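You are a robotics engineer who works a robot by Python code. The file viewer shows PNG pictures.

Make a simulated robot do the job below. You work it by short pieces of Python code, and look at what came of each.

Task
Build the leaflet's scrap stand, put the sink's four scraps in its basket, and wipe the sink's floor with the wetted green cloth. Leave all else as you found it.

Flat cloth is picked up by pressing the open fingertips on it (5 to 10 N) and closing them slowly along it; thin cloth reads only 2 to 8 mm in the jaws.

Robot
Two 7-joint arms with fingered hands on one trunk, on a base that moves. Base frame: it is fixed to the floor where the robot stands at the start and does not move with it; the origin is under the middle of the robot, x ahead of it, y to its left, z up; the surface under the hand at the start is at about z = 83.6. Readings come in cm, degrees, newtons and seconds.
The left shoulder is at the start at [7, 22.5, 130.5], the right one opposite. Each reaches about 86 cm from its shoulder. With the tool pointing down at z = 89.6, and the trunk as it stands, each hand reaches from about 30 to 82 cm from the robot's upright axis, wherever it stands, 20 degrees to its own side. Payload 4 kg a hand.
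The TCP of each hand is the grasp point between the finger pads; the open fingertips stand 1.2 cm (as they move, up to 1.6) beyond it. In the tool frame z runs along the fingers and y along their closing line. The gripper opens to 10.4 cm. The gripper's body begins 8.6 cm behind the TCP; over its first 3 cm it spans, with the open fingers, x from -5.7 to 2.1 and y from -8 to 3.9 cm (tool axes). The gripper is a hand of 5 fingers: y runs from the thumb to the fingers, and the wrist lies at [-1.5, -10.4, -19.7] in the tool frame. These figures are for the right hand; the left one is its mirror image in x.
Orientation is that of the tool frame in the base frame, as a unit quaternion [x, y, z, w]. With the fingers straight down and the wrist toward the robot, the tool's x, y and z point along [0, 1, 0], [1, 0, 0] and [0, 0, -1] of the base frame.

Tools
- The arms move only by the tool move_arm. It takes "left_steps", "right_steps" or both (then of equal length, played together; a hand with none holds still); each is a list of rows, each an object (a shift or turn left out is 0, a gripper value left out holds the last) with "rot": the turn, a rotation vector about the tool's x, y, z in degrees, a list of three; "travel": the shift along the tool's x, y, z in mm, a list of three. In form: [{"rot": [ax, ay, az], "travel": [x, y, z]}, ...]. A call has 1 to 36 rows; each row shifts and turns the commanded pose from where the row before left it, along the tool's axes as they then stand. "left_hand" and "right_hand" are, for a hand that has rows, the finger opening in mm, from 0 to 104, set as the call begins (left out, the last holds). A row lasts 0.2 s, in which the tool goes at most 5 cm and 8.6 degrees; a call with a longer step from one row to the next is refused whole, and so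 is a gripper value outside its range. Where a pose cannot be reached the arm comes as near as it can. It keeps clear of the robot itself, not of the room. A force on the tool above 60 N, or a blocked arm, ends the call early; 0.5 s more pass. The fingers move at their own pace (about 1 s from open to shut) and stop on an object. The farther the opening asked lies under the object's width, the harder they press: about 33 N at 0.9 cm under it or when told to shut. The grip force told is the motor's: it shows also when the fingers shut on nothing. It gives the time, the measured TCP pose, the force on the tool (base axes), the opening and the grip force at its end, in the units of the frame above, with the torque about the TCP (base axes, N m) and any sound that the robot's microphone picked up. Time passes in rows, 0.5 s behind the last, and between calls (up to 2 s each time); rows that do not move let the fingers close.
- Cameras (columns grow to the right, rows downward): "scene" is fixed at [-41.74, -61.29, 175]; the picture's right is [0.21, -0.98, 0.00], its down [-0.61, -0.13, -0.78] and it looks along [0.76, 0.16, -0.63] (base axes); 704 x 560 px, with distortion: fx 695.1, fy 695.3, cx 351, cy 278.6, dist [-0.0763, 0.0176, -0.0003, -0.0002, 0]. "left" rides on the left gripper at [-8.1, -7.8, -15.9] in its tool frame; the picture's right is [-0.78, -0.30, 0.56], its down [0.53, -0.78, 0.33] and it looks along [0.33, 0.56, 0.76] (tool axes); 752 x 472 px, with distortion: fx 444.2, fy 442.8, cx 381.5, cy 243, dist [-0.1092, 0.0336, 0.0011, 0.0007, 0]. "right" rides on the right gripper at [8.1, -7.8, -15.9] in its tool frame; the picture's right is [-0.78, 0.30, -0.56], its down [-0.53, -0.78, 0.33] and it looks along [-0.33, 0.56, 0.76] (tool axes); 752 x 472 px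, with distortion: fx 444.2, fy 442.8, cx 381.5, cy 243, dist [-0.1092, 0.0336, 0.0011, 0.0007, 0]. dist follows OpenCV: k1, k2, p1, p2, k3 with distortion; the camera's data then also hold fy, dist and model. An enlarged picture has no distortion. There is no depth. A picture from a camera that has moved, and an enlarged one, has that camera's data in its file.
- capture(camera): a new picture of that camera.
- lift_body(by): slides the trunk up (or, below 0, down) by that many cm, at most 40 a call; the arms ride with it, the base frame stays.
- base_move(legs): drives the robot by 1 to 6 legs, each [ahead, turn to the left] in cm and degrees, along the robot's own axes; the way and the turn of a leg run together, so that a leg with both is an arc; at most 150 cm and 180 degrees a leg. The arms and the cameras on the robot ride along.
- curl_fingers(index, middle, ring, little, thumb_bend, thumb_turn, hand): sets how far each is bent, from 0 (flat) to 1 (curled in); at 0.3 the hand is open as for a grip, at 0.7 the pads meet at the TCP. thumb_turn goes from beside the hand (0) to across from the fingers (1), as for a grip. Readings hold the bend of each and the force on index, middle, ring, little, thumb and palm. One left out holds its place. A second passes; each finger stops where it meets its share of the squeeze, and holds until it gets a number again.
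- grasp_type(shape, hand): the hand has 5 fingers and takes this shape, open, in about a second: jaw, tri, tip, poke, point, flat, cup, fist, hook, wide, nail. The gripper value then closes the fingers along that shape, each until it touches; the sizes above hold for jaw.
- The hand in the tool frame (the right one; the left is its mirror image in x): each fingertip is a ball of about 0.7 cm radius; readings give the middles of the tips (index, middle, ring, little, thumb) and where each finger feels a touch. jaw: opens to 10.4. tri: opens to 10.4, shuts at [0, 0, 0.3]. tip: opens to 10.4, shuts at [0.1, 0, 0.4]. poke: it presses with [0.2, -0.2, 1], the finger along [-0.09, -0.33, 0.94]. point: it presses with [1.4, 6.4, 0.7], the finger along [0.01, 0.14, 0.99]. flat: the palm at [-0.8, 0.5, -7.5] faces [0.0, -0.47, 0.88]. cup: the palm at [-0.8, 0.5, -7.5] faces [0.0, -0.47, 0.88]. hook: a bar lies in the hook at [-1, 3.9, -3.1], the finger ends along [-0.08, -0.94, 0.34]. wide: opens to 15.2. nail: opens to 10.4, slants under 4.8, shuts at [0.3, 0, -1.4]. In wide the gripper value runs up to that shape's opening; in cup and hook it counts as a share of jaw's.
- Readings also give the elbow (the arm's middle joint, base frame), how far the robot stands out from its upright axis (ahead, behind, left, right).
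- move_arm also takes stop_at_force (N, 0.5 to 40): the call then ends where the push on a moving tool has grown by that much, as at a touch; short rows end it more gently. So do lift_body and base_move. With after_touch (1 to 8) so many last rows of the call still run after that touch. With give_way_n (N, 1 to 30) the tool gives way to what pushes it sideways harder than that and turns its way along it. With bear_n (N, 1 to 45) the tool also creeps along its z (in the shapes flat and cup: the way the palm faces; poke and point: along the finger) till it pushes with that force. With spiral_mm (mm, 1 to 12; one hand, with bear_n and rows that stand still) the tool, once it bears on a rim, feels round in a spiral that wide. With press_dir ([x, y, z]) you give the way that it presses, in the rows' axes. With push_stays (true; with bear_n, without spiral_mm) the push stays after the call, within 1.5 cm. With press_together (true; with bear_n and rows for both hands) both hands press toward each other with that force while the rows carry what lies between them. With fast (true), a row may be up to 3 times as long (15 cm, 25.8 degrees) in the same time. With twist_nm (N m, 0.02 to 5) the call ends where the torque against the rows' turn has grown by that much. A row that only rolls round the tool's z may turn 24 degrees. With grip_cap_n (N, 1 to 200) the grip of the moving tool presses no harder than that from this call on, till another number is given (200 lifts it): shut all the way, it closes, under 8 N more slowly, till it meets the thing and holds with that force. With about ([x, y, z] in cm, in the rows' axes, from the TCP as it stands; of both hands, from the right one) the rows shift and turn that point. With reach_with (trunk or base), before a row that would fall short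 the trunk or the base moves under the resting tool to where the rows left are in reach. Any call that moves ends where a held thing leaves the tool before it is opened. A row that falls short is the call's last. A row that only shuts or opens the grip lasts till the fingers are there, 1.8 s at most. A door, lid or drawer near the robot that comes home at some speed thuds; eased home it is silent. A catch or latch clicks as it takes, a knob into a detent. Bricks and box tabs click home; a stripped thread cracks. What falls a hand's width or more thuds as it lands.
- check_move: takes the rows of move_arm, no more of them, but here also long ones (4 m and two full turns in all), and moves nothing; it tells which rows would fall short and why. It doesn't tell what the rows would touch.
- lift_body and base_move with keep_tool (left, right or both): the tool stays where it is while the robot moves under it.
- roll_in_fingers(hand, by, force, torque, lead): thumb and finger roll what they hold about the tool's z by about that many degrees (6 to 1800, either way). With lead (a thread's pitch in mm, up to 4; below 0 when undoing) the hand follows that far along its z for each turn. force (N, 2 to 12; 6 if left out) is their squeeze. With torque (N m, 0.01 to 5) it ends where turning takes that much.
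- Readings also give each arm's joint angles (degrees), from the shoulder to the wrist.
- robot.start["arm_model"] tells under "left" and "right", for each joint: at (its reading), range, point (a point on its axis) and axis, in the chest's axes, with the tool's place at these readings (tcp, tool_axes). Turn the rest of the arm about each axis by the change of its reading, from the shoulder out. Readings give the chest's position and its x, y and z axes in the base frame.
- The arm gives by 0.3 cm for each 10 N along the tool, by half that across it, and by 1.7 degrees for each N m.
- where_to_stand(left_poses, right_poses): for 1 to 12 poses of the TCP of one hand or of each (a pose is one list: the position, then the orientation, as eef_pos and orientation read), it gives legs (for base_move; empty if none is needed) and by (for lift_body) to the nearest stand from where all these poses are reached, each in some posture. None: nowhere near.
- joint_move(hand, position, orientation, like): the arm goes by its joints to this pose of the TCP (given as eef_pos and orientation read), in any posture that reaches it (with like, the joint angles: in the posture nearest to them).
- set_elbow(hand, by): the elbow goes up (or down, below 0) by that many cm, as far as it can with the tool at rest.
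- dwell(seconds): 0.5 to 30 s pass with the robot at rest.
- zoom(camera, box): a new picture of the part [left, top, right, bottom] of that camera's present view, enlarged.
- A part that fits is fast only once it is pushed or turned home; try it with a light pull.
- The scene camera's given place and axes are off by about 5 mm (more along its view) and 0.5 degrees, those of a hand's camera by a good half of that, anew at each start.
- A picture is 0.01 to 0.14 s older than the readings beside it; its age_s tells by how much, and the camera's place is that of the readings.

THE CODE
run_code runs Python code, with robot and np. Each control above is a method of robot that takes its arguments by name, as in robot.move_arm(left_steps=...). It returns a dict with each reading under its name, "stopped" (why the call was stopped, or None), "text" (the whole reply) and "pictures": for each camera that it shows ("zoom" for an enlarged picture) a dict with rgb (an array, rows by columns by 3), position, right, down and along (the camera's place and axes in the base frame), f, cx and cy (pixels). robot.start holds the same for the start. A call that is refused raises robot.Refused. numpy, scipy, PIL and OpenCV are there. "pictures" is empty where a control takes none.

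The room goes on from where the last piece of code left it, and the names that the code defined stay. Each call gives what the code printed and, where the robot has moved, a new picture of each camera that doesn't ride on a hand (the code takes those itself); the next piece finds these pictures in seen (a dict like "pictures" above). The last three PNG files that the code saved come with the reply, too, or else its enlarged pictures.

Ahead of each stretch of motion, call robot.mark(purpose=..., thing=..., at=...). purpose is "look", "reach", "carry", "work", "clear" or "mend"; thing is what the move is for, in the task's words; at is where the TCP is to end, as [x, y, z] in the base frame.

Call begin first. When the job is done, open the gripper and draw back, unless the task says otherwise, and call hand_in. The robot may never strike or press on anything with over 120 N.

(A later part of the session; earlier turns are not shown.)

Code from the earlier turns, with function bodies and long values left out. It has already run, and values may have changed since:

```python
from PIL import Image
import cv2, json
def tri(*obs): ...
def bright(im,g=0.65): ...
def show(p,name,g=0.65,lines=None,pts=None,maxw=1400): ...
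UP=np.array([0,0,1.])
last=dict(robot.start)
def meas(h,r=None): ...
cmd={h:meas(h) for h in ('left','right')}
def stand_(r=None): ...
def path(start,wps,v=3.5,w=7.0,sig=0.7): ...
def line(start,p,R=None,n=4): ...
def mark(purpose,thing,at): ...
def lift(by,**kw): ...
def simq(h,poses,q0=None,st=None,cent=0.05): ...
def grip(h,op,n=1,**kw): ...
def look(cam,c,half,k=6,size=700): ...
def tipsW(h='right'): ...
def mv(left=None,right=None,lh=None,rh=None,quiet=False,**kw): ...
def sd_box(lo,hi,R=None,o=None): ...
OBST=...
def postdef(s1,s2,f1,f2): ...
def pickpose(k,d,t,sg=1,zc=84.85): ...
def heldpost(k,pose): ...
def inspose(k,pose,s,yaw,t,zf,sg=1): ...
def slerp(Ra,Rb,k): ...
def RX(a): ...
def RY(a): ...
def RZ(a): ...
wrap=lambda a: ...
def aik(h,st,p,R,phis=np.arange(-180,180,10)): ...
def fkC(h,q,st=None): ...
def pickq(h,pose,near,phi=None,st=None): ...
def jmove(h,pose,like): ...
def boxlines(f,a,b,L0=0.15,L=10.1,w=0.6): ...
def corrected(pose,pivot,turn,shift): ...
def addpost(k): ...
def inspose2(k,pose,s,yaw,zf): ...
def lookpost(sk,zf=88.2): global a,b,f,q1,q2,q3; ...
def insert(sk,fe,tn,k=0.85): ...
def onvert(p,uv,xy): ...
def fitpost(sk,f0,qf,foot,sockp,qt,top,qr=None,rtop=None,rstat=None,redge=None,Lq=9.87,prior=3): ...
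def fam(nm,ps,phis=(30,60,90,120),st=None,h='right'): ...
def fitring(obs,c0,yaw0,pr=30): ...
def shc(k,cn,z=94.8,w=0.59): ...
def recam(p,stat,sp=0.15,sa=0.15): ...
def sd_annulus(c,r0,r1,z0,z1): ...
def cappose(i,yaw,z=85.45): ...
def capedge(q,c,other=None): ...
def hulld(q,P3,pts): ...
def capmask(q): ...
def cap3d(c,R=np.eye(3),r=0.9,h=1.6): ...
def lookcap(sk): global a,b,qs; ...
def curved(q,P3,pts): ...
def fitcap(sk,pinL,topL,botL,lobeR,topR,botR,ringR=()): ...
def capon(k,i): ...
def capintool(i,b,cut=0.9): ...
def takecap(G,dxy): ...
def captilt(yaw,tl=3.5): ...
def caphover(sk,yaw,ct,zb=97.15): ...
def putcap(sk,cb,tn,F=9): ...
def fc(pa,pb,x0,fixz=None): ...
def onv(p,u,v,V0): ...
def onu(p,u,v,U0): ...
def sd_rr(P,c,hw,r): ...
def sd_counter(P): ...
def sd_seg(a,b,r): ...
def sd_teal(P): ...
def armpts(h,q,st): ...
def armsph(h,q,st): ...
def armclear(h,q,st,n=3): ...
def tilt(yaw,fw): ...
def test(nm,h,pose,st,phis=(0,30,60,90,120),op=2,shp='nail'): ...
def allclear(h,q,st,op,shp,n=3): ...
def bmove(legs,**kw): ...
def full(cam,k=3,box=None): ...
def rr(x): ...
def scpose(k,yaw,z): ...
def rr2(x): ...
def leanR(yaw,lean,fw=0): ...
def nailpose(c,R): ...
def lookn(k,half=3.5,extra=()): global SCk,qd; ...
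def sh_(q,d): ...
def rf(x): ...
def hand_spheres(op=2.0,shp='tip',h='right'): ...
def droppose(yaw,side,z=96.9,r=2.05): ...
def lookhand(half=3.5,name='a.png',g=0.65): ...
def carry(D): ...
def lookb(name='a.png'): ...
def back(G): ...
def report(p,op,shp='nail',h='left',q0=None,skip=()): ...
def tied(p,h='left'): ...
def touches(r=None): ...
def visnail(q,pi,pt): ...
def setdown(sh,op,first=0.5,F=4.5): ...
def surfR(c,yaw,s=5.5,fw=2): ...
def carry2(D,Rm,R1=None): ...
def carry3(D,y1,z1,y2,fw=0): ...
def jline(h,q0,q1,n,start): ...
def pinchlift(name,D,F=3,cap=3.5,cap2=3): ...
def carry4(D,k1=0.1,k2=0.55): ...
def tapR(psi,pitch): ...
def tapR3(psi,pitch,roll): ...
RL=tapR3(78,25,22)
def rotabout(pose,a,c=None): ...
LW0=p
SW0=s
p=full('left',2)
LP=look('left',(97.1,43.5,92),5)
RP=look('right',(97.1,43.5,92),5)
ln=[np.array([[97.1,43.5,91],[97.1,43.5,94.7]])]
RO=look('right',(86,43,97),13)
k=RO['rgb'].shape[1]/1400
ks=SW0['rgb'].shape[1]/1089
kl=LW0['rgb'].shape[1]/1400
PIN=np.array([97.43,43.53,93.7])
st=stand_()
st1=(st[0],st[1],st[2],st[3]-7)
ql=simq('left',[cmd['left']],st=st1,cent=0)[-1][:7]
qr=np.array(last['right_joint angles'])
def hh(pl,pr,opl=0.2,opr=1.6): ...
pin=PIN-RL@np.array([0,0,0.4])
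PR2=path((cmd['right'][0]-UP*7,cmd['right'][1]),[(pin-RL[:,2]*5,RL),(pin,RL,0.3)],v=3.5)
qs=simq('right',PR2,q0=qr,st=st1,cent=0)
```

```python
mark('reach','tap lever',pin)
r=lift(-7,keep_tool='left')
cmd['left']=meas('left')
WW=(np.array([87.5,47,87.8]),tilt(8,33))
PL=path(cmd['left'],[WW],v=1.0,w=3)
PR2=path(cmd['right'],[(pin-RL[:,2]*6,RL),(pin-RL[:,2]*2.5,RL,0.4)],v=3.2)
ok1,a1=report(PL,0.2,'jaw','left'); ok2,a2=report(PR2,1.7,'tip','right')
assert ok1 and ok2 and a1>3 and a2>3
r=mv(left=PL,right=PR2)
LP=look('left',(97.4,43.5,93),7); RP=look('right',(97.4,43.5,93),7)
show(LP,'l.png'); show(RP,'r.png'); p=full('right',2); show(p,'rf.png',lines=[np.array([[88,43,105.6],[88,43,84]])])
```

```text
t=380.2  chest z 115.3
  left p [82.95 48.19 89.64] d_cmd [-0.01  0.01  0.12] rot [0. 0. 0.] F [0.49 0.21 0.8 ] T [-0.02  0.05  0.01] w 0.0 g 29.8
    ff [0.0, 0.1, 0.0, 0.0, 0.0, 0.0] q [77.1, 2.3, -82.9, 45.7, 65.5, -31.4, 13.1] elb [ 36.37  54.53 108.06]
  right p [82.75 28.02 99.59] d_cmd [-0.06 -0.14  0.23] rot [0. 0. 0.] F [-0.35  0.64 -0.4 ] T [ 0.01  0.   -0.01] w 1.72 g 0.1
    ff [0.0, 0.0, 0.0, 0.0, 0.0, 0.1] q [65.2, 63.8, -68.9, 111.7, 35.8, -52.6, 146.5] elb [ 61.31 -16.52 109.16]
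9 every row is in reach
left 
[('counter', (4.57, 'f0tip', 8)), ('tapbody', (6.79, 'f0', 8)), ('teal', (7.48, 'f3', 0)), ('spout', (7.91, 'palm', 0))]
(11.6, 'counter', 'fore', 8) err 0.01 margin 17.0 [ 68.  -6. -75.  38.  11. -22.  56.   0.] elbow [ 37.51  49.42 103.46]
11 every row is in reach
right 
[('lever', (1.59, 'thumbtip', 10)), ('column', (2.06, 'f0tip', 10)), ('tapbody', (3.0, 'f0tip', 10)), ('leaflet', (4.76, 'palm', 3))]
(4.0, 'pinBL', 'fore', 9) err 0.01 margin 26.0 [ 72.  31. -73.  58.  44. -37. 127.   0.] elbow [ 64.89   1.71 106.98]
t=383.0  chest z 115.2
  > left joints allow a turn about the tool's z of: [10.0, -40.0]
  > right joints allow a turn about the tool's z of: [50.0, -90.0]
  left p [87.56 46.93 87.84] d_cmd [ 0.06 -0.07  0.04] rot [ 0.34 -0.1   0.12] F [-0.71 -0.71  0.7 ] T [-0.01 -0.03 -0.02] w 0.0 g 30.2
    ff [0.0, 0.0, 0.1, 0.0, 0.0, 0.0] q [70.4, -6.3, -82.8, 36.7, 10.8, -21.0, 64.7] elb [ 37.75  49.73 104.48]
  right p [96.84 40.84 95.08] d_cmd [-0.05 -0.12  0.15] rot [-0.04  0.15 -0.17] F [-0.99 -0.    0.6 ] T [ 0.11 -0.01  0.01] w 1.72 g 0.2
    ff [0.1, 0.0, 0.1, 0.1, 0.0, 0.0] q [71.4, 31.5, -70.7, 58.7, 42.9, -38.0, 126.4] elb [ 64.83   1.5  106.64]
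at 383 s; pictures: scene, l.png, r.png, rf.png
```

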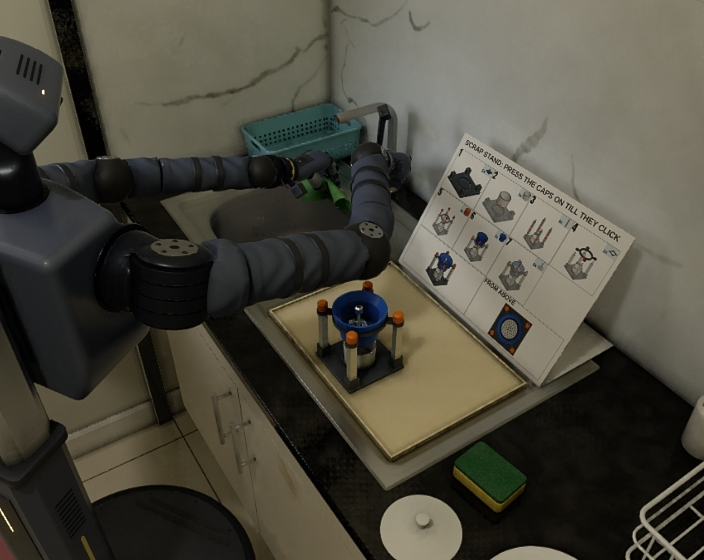

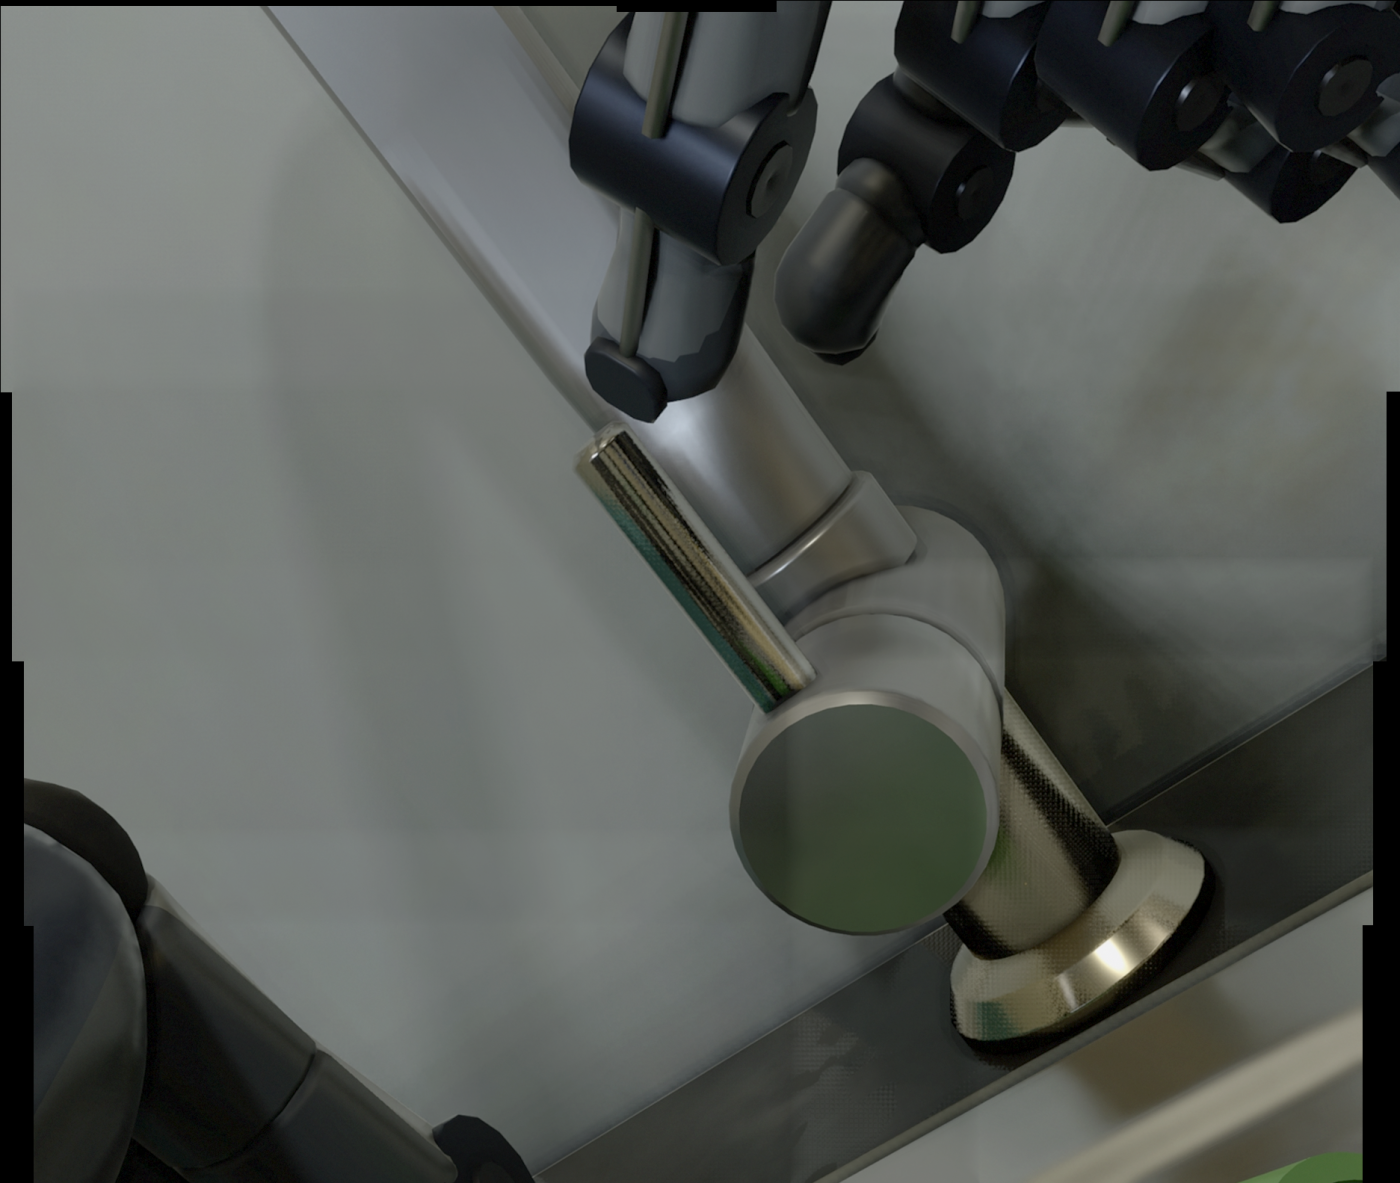

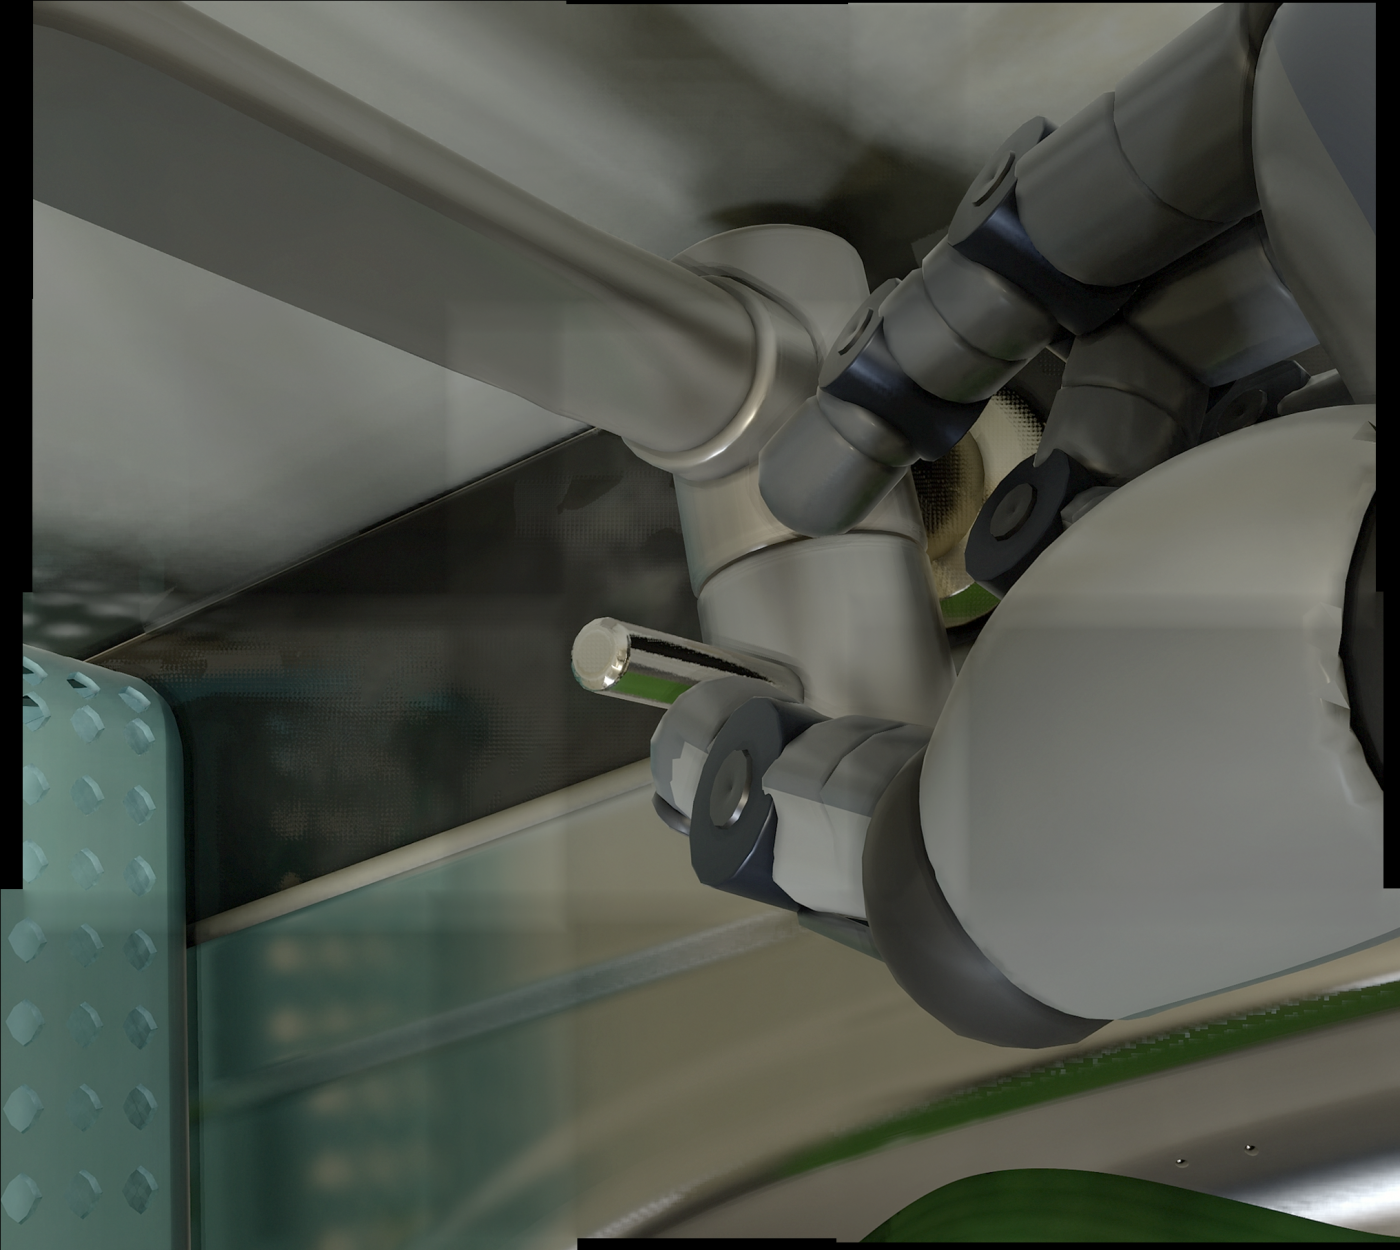

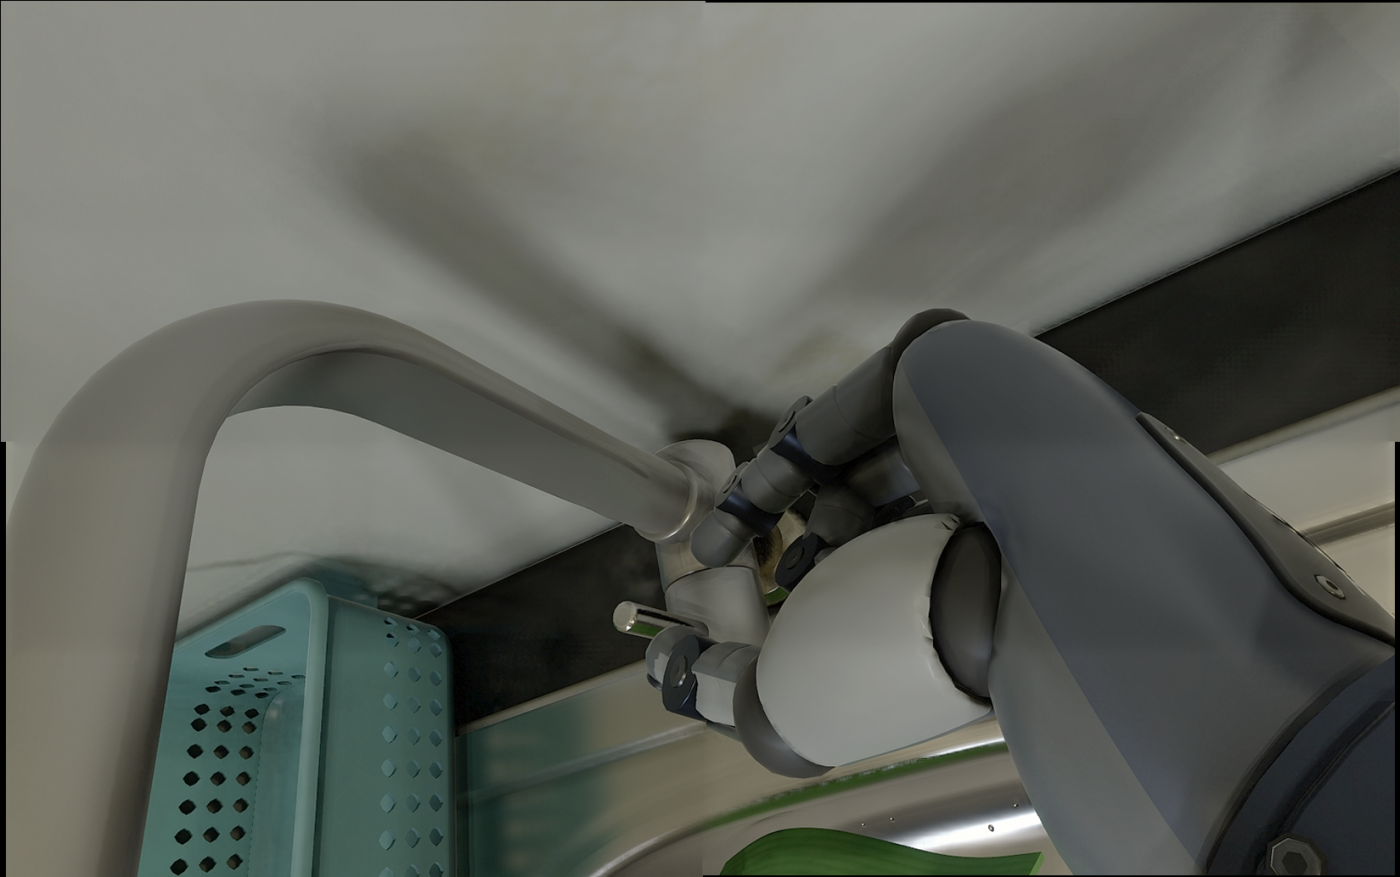

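```python
kl=LP['rgb'].shape[1]/1400; kr=RP['rgb'].shape[1]/1400
top=tri((LP,598*kl,442*kl),(RP,597*kr,654*kr)); print('top',top)
ix=tri((LP,828*kl,300*kl),(RP,815*kr,480*kr)); print('index',ix)
th=tri((LP,665*kl,335*kl),(RP,722*kr,748*kr)); print('thumb',th)
print(tipsW('right')[[0,4]])
Lf=full('left',2); show(Lf,'l.png',lines=[np.array([[88,43,105.6],[88,43,82]])],pts=np.array([[88,43,z] for z in (84,86,88,90)]))
s=look('scene',(88,43,88),10); show(s,'s.png',lines=[np.array([[88,43,105.6],[88,43,82]])],pts=np.array([[88,43,z] for z in (84,86,88,90)]))
```

```text
top (array([97.25, 43.59, 94.73]), [0.02, 0.02])
index (array([98.4 , 40.73, 94.2 ]), [0.02, 0.02])
thumb (array([95.58, 41.84, 95.29]), [0.04, 0.04])
[[98.32 40.72 94.41]
 [95.41 41.66 95.55]]
at 383 s; pictures: l.png, s.png
```

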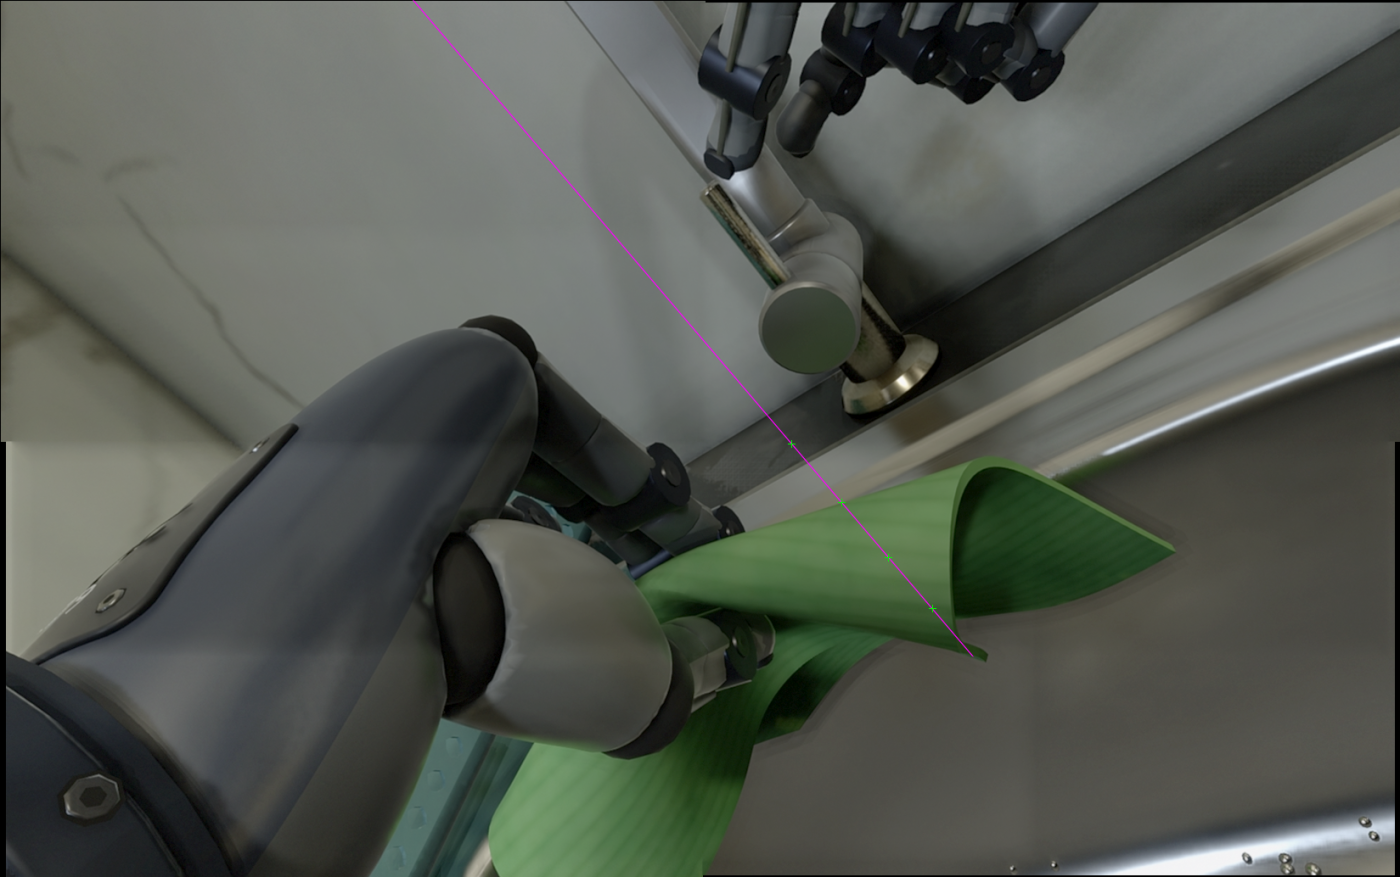

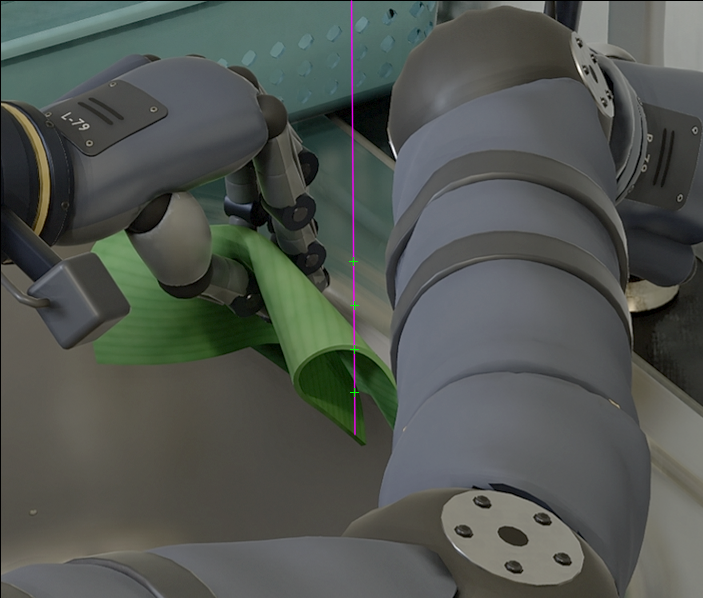

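```python
tg=cmd['right'][0]+np.array([0.24,2.35,-1.3])
mark('reach','tap lever',tg)
r=mv(right=path(cmd['right'],[(tg,RL)],v=0.7,sig=0.5),stop_at_force=3)
if not r['stopped']:
    r=grip('right',0,2,grip_cap_n=7)
print(r['right_fingertips'],r['right_finger forces'],r['right_width'],tipsW('right')[[0,4]])
LP=look('left',(97.4,43.5,93),5); RP=look('right',(97.4,43.5,93),5)
show(LP,'l.png',maxw=900); show(RP,'r.png',maxw=900)
```

```text
t=384.7  chest z 115.3
  > right joints allow a turn about the tool's z of: [40.0, -80.0]
  right p [97.04 43.14 93.66] d_cmd [-0.09 -0.17  0.03] rot [-0.2   0.17 -0.05] F [-0.42  0.28  0.  ] T [-0.01 -0.   -0.01] w 1.72 g 0.0
    ff [0.1, 0.0, 0.1, 0.1, 0.0, 0.0] q [72.2, 26.5, -72.7, 51.7, 43.3, -35.2, 126.1] elb [ 64.26   4.4  106.31]
t=386.2  chest z 115.3
  > left_mean force: [0.05, -0.18, -0.21]
  > right_mean force: [-0.48, 0.06, 0.03]
  > right_touch: [[-0.04, 0.41, 0.61], -, -, -, [0.18, -0.51, 0.26]]
  > right joints allow a turn about the tool's z of: [40.0, -80.0]
  right p [97.04 43.08 93.65] d_cmd [-0.09 -0.23  0.02] rot [-0.03  0.2  -0.27] F [-1.84 -0.42 -0.1 ] T [ 0.   -0.03 -0.01] w 0.31 g 7.4
    ff [6.1, 0.0, 0.0, 0.0, 7.1, 0.1] q [72.2, 26.6, -72.7, 51.7, 43.2, -35.3, 126.2] elb [ 64.67   4.44 106.68]
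[[0.13, 0.85, 0.3], [-0.86, -0.41, -5.19], [-2.46, -0.67, -6.06], [-3.58, -0.82, -6.65], [-0.03, -1.06, 0.3]] [6.1, 0.0, 0.0, 0.0, 7.1, 0.1] 0.31 [[97.89 43.09 93.34]
 [96.16 43.71 93.86]]
at 386 s; pictures: scene, l.png, r.png
```

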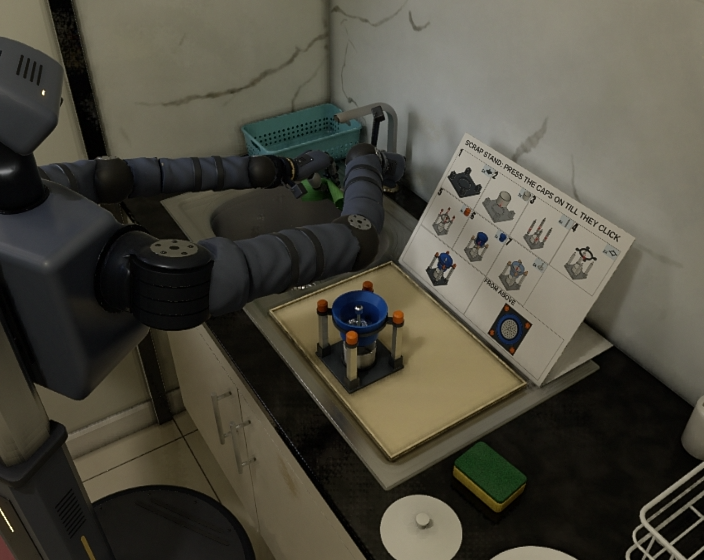

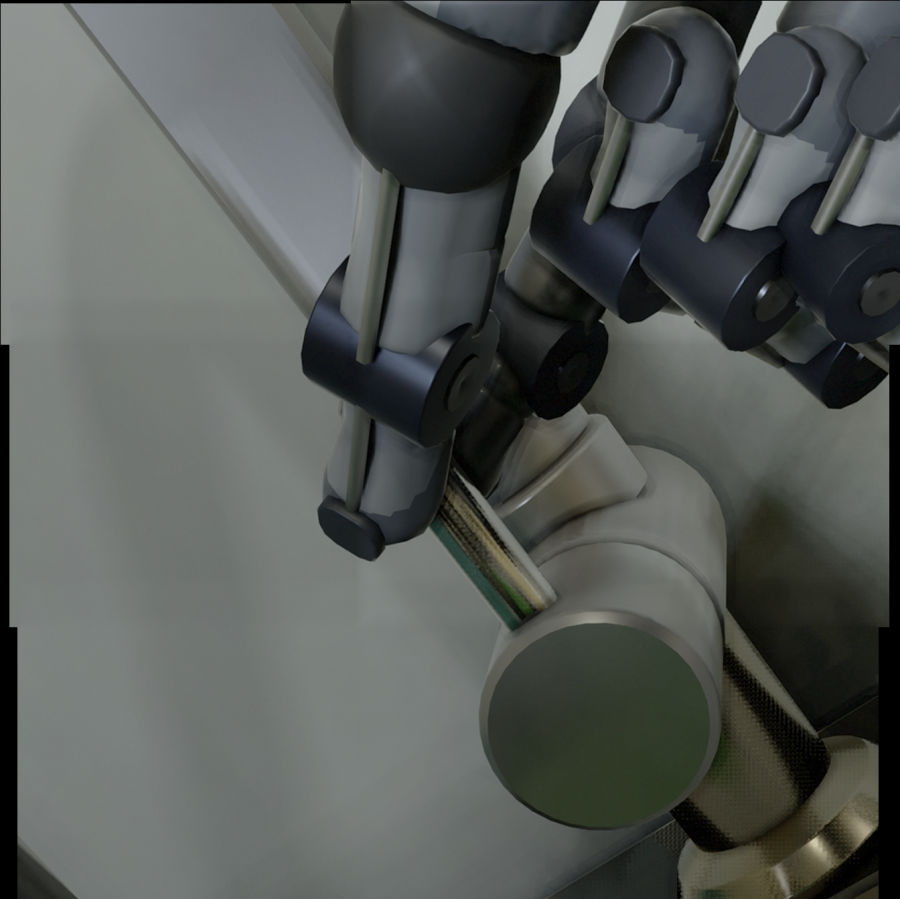

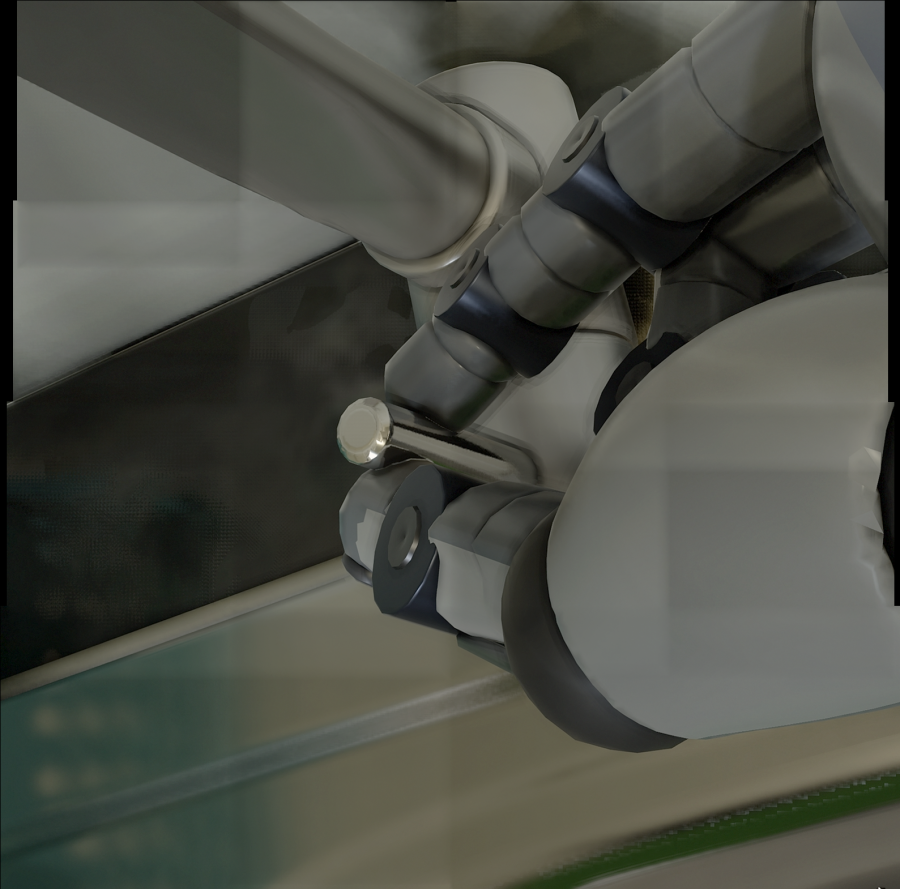

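```python
C0=cmd['right']; LP0=LP; RP0=RP
tg=C0[0]+np.array([-0.95,0,-0.3])*0.7
mark('work','tap lever',tg)
r=mv(right=line(C0,tg,RL,n=4),stop_at_force=4)
print(r['stopped'],r['right_fingertips'],r['right_finger forces'],r['right_width'],tipsW('right')[[0,4]])
LP=look('left',(97.4,43.5,93),5); RP=look('right',(97.4,43.5,93),5)
show(LP,'l.png',maxw=900); show(RP,'r.png',maxw=900)
```

```text
t=387.4 STOPPED: stopped in row 3 (right hand): the force on the tool changed by as much as was asked; the commanded pose now lies on the row's line, as far along as the tool got chest z 115.3
  > right_touch: [[0.0, 0.47, 0.47], -, -, -, [0.24, -0.47, 0.28]]
  > right joints allow a turn about the tool's z of: [40.0, -80.0]
  > stopped in row 3 (right hand): the force on the tool changed by as much as was asked; the commanded pose now lies on the row's line, as far along as the tool got
  right p [96.98 43.14 93.74] d_cmd [-0.04 -0.17  0.15] rot [-0.03  0.2  -0.27] F [ 1.13 -1.27  1.5 ] T [ 0.01 -0.05 -0.01] w 0.23 g 6.7
    ff [7.6, 0.0, 0.0, 0.0, 7.0, 0.0] q [72.1, 26.6, -72.5, 52.0, 42.8, -35.4, 126.4] elb [ 64.65   4.39 106.6 ]
stopped in row 3 (right hand): the force on the tool changed by as much as was asked; the commanded pose now lies on the row's line, as far along as the tool got [[0.13, 0.85, 0.3], [-0.83, -0.19, -5.95], [-2.46, -0.35, -6.66], [-3.64, -0.58, -7.15], [-0.03, -1.06, 0.3]] [7.6, 0.0, 0.0, 0.0, 7.0, 0.0] 0.23 [[97.84 43.15 93.43]
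 [96.1  43.77 93.95]]
at 387 s; pictures: scene, l.png, r.png
```

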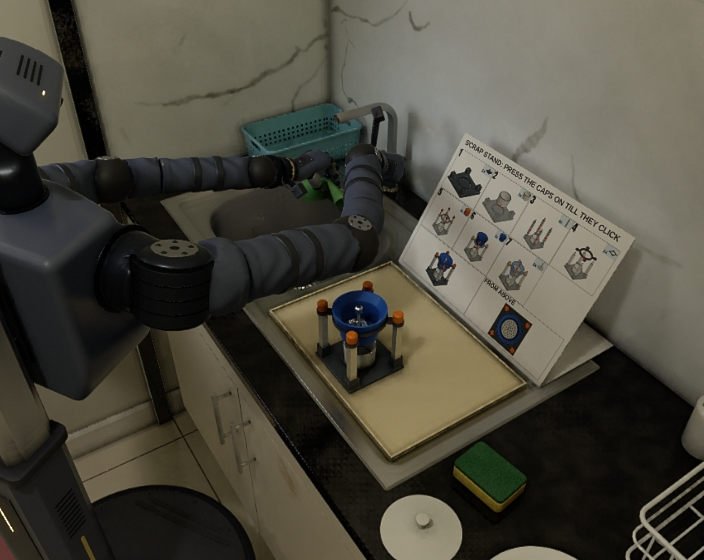

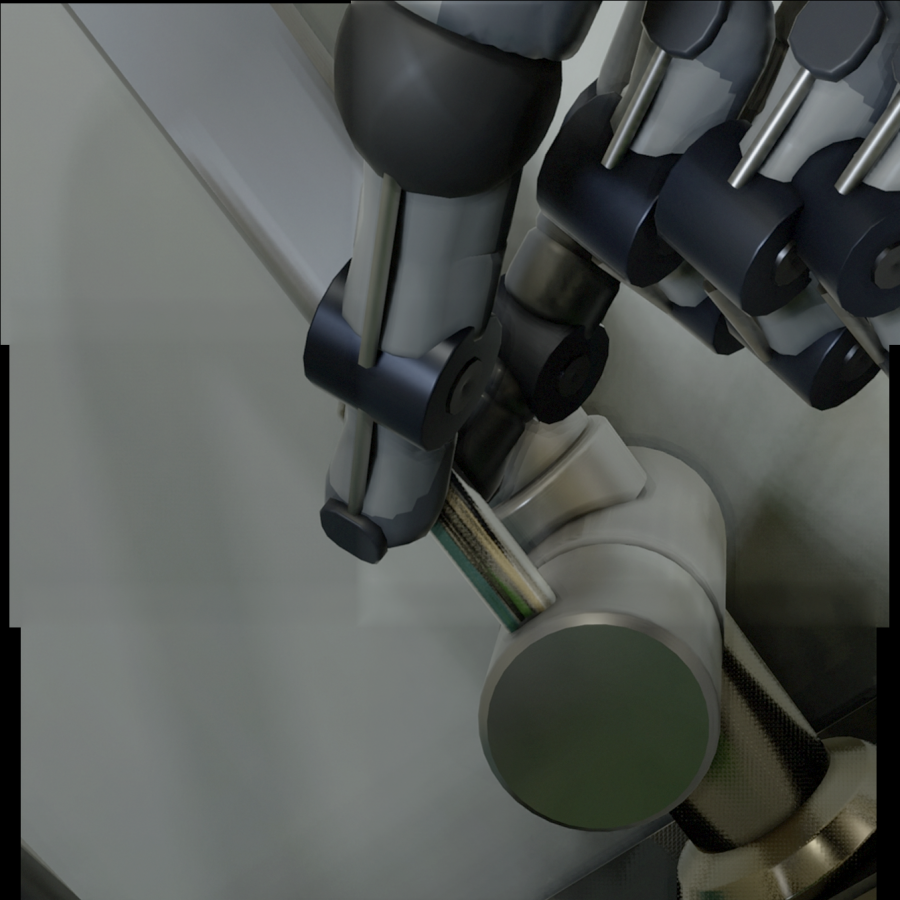

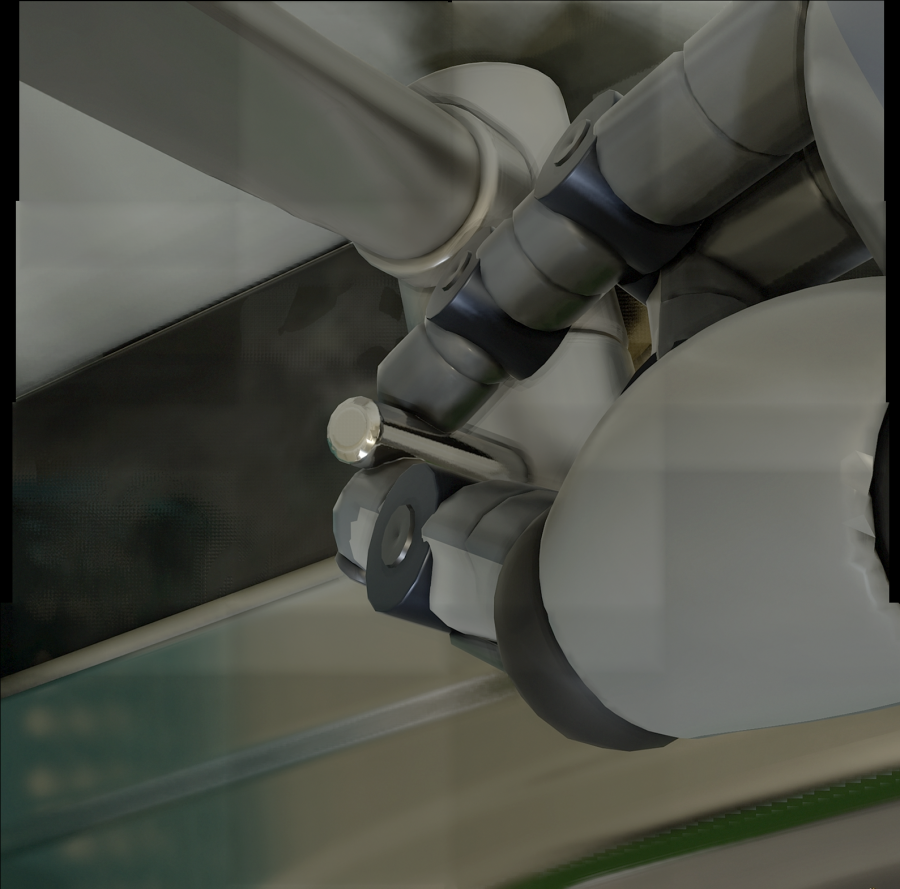

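```python
RAD=4.35
def lev(a): a=np.radians(a); return (C0[0]+np.array([-0.05,RAD*np.sin(a),RAD*(np.cos(a)-1)]),RL)   # a>0: to the left
mark('work','tap lever',lev(-12)[0])
r=mv(right=[lev(a) for a in (-3,-6,-9,-12)],stop_at_force=4.5)
print(r['stopped'],r['right_fingertips'],r['right_finger forces'],r['right_width'],tipsW('right')[[0,4]])
LP=look('left',(97.4,43.5,93),5); RP=look('right',(97.4,43.5,93),5)
show(LP,'l.png',maxw=900); show(RP,'r.png',maxw=900)
```

```text
t=388.7  chest z 115.3
  > right_touch: [[-0.01, 0.3, 0.47], -, -, -, [0.12, -0.59, 0.27]]
  > right joints allow a turn about the tool's z of: [40.0, -80.0]
  right p [97.04 42.27 93.62] d_cmd [-0.03 -0.13  0.09] rot [-0.27  0.23 -0.03] F [-1.77  0.78 -0.4 ] T [ 0.04 -0.02  0.02] w 0.47 g 7.1
    ff [4.9, 0.0, 0.1, 0.0, 7.2, 0.0] q [71.6, 28.1, -72.1, 53.5, 43.1, -35.5, 126.0] elb [ 64.64   3.32 106.39]
None [[0.2, 0.84, 0.33], [-0.83, -0.19, -5.95], [-2.46, -0.35, -6.66], [-3.64, -0.58, -7.15], [0.06, -1.16, 0.32]] [4.9, 0.0, 0.1, 0.0, 7.2, 0.0] 0.47 [[97.93 42.33 93.36]
 [96.12 42.98 93.93]]
at 399 s; pictures: scene, l.png, r.png
```

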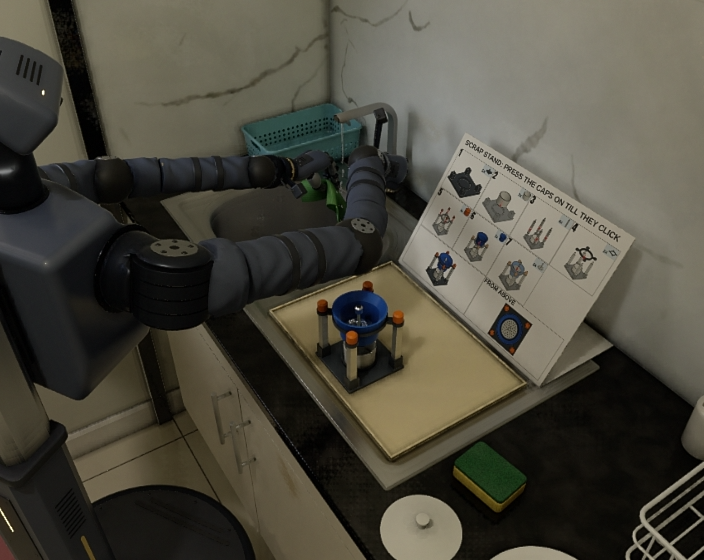

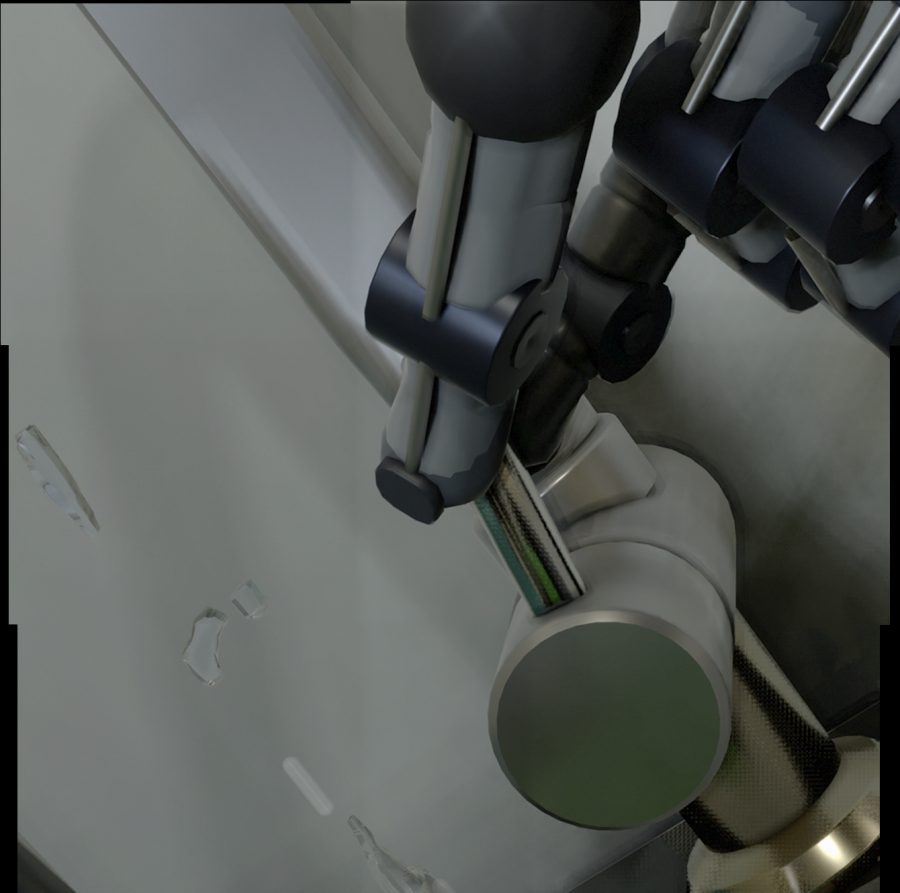

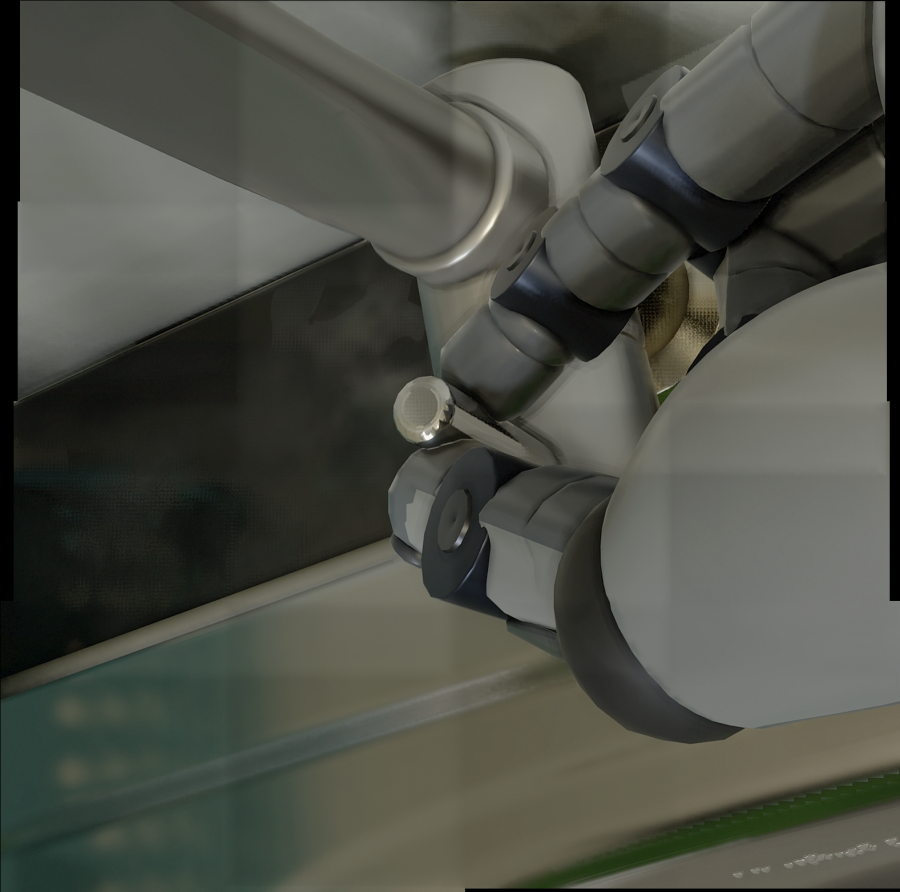

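```python
a=robot.zoom(camera='scene',box=[280,140,390,240])['pictures']['zoom']
b=robot.capture(camera='left')['pictures']['left']
Image.fromarray(bright(a['rgb'],0.65)).save('s.png'); Image.fromarray(cv2.resize(bright(b['rgb'],0.65),None,fx=1.8,fy=1.8,interpolation=cv2.INTER_CUBIC)).save('l.png')
```

```text
at 402 s; pictures: s.png, l.png
```

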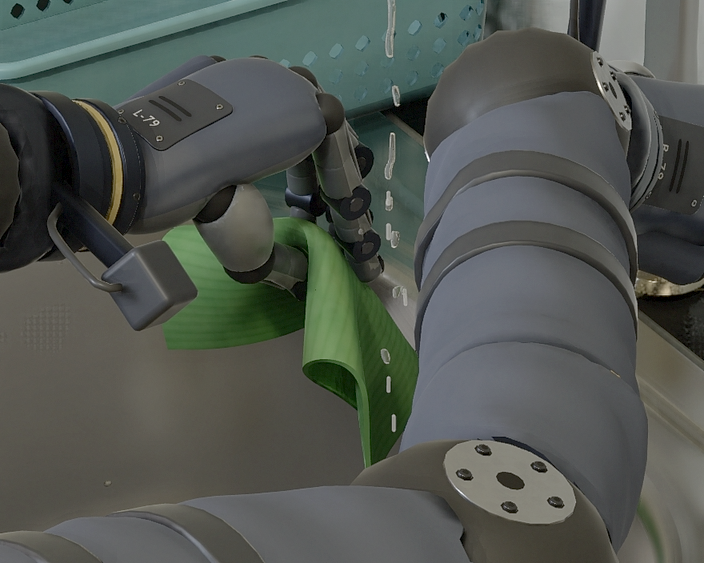

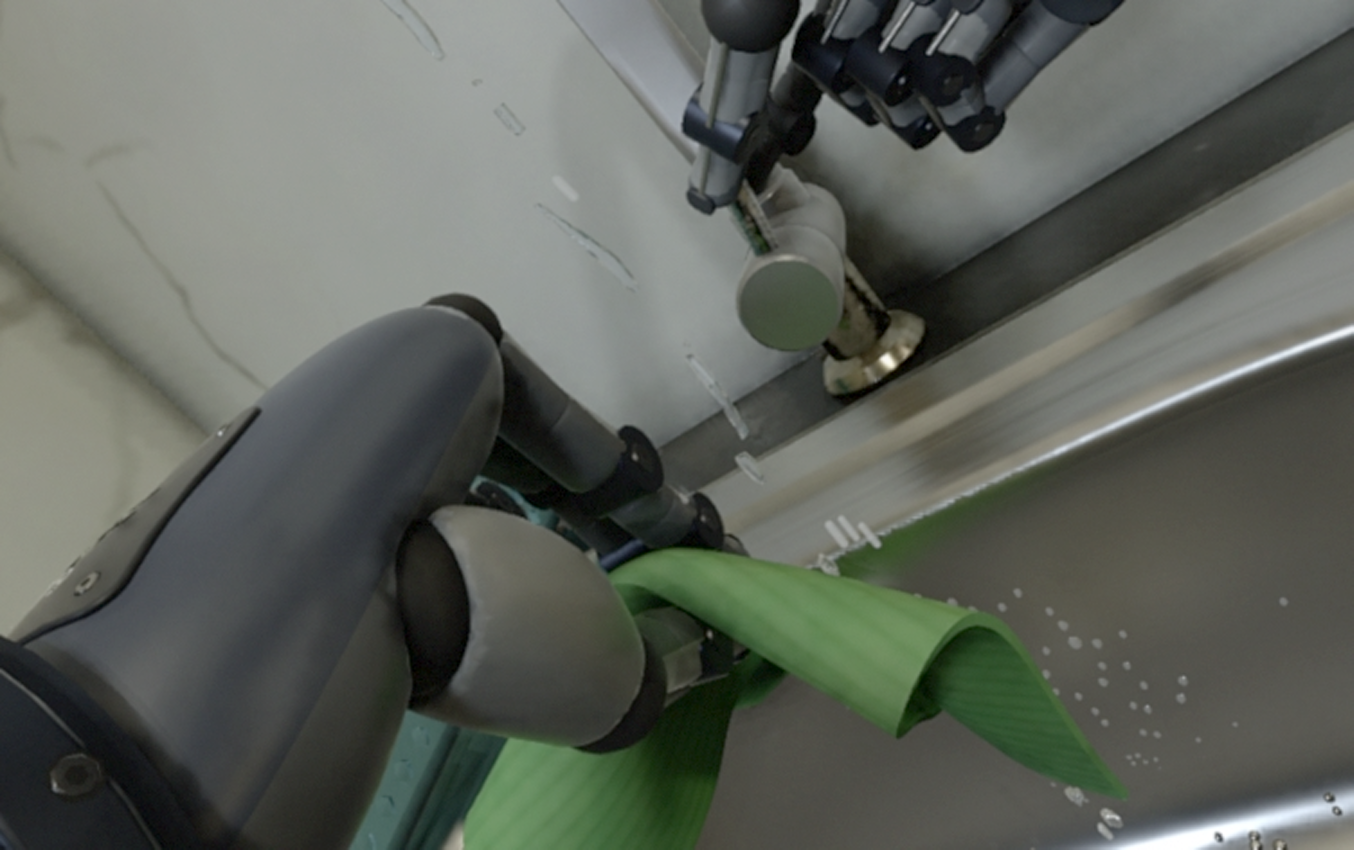

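```python
tg=cmd['left'][0]+np.array([1.2,-0.9,0.3])
mark('work','wet the green cloth',tg)
r=mv(left=path(cmd['left'],[(tg,None)],v=0.6,sig=0.5)+[(tg,cmd['left'][1])]*10)
b=robot.capture(camera='left')['pictures']['left']
mark('work','tap lever',lev(0)[0])
r=mv(right=[lev(a) for a in (-9,-6,-3,-0.5,1.5)],stop_at_force=4)
print(r['stopped'],r['right_fingertips'],r['right_finger forces'],r['right_width'],tipsW('right')[[0,4]])
c=robot.capture(camera='left')['pictures']['left']
for nm,x in (('l0.png',b),('l.png',c)): Image.fromarray(cv2.resize(bright(x['rgb'],0.65),None,fx=1.8,fy=1.8,interpolation=cv2.INTER_CUBIC)).save(nm)
```

```text
t=405.2  chest z 115.3
  > left_mean force: [0.06, 0.0, -0.39]
  > right_mean force: [-1.75, 2.97, -0.06]
  > right_touch: [[0.14, 0.31, 0.51], -, -, -, [0.18, -0.6, 0.28]]
  > left joints allow a turn about the tool's z of: [10.0, -20.0]
  left p [88.81 45.91 88.06] d_cmd [ 0.11 -0.19 -0.04] rot [ 0.34 -0.1   0.12] F [-0.14 -0.   -0.8 ] T [-0.04  0.01 -0.02] w 0.0 g 29.9
    ff [0.1, 0.1, 0.0, 0.0, 0.1, 0.0] q [71.5, -11.3, -83.3, 28.7, 13.6, -18.1, 62.5] elb [ 39.15  47.21 105.13]
t=407.3  chest z 115.3
  > right_touch: [[-0.05, 0.3, 0.43], -, -, -, [0.25, -0.63, 0.37]]
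  > right joints allow a turn about the tool's z of: [40.0, -80.0]
  right p [97.18 43.05 93.66] d_cmd [ 0.11 -0.37  0.04] rot [-0.39  0.37 -0.1 ] F [-4.45 -2.62  0.5 ] T [-0.03 -0.    0.02] w 0.44 g 7.3
    ff [5.7, 0.0, 0.0, 0.1, 9.0, 0.0] q [72.0, 26.4, -72.0, 51.4, 43.1, -35.4, 125.5] elb [ 64.36   4.48 106.31]
None [[0.2, 0.84, 0.33], [-0.83, -0.19, -5.95], [-2.46, -0.35, -6.66], [-3.64, -0.58, -7.15], [0.06, -1.16, 0.32]] [5.7, 0.0, 0.0, 0.1, 9.0, 0.0] 0.44 [[98.07 43.11 93.4 ]
 [96.26 43.76 93.97]]
at 407 s; pictures: scene, l0.png, l.png
```

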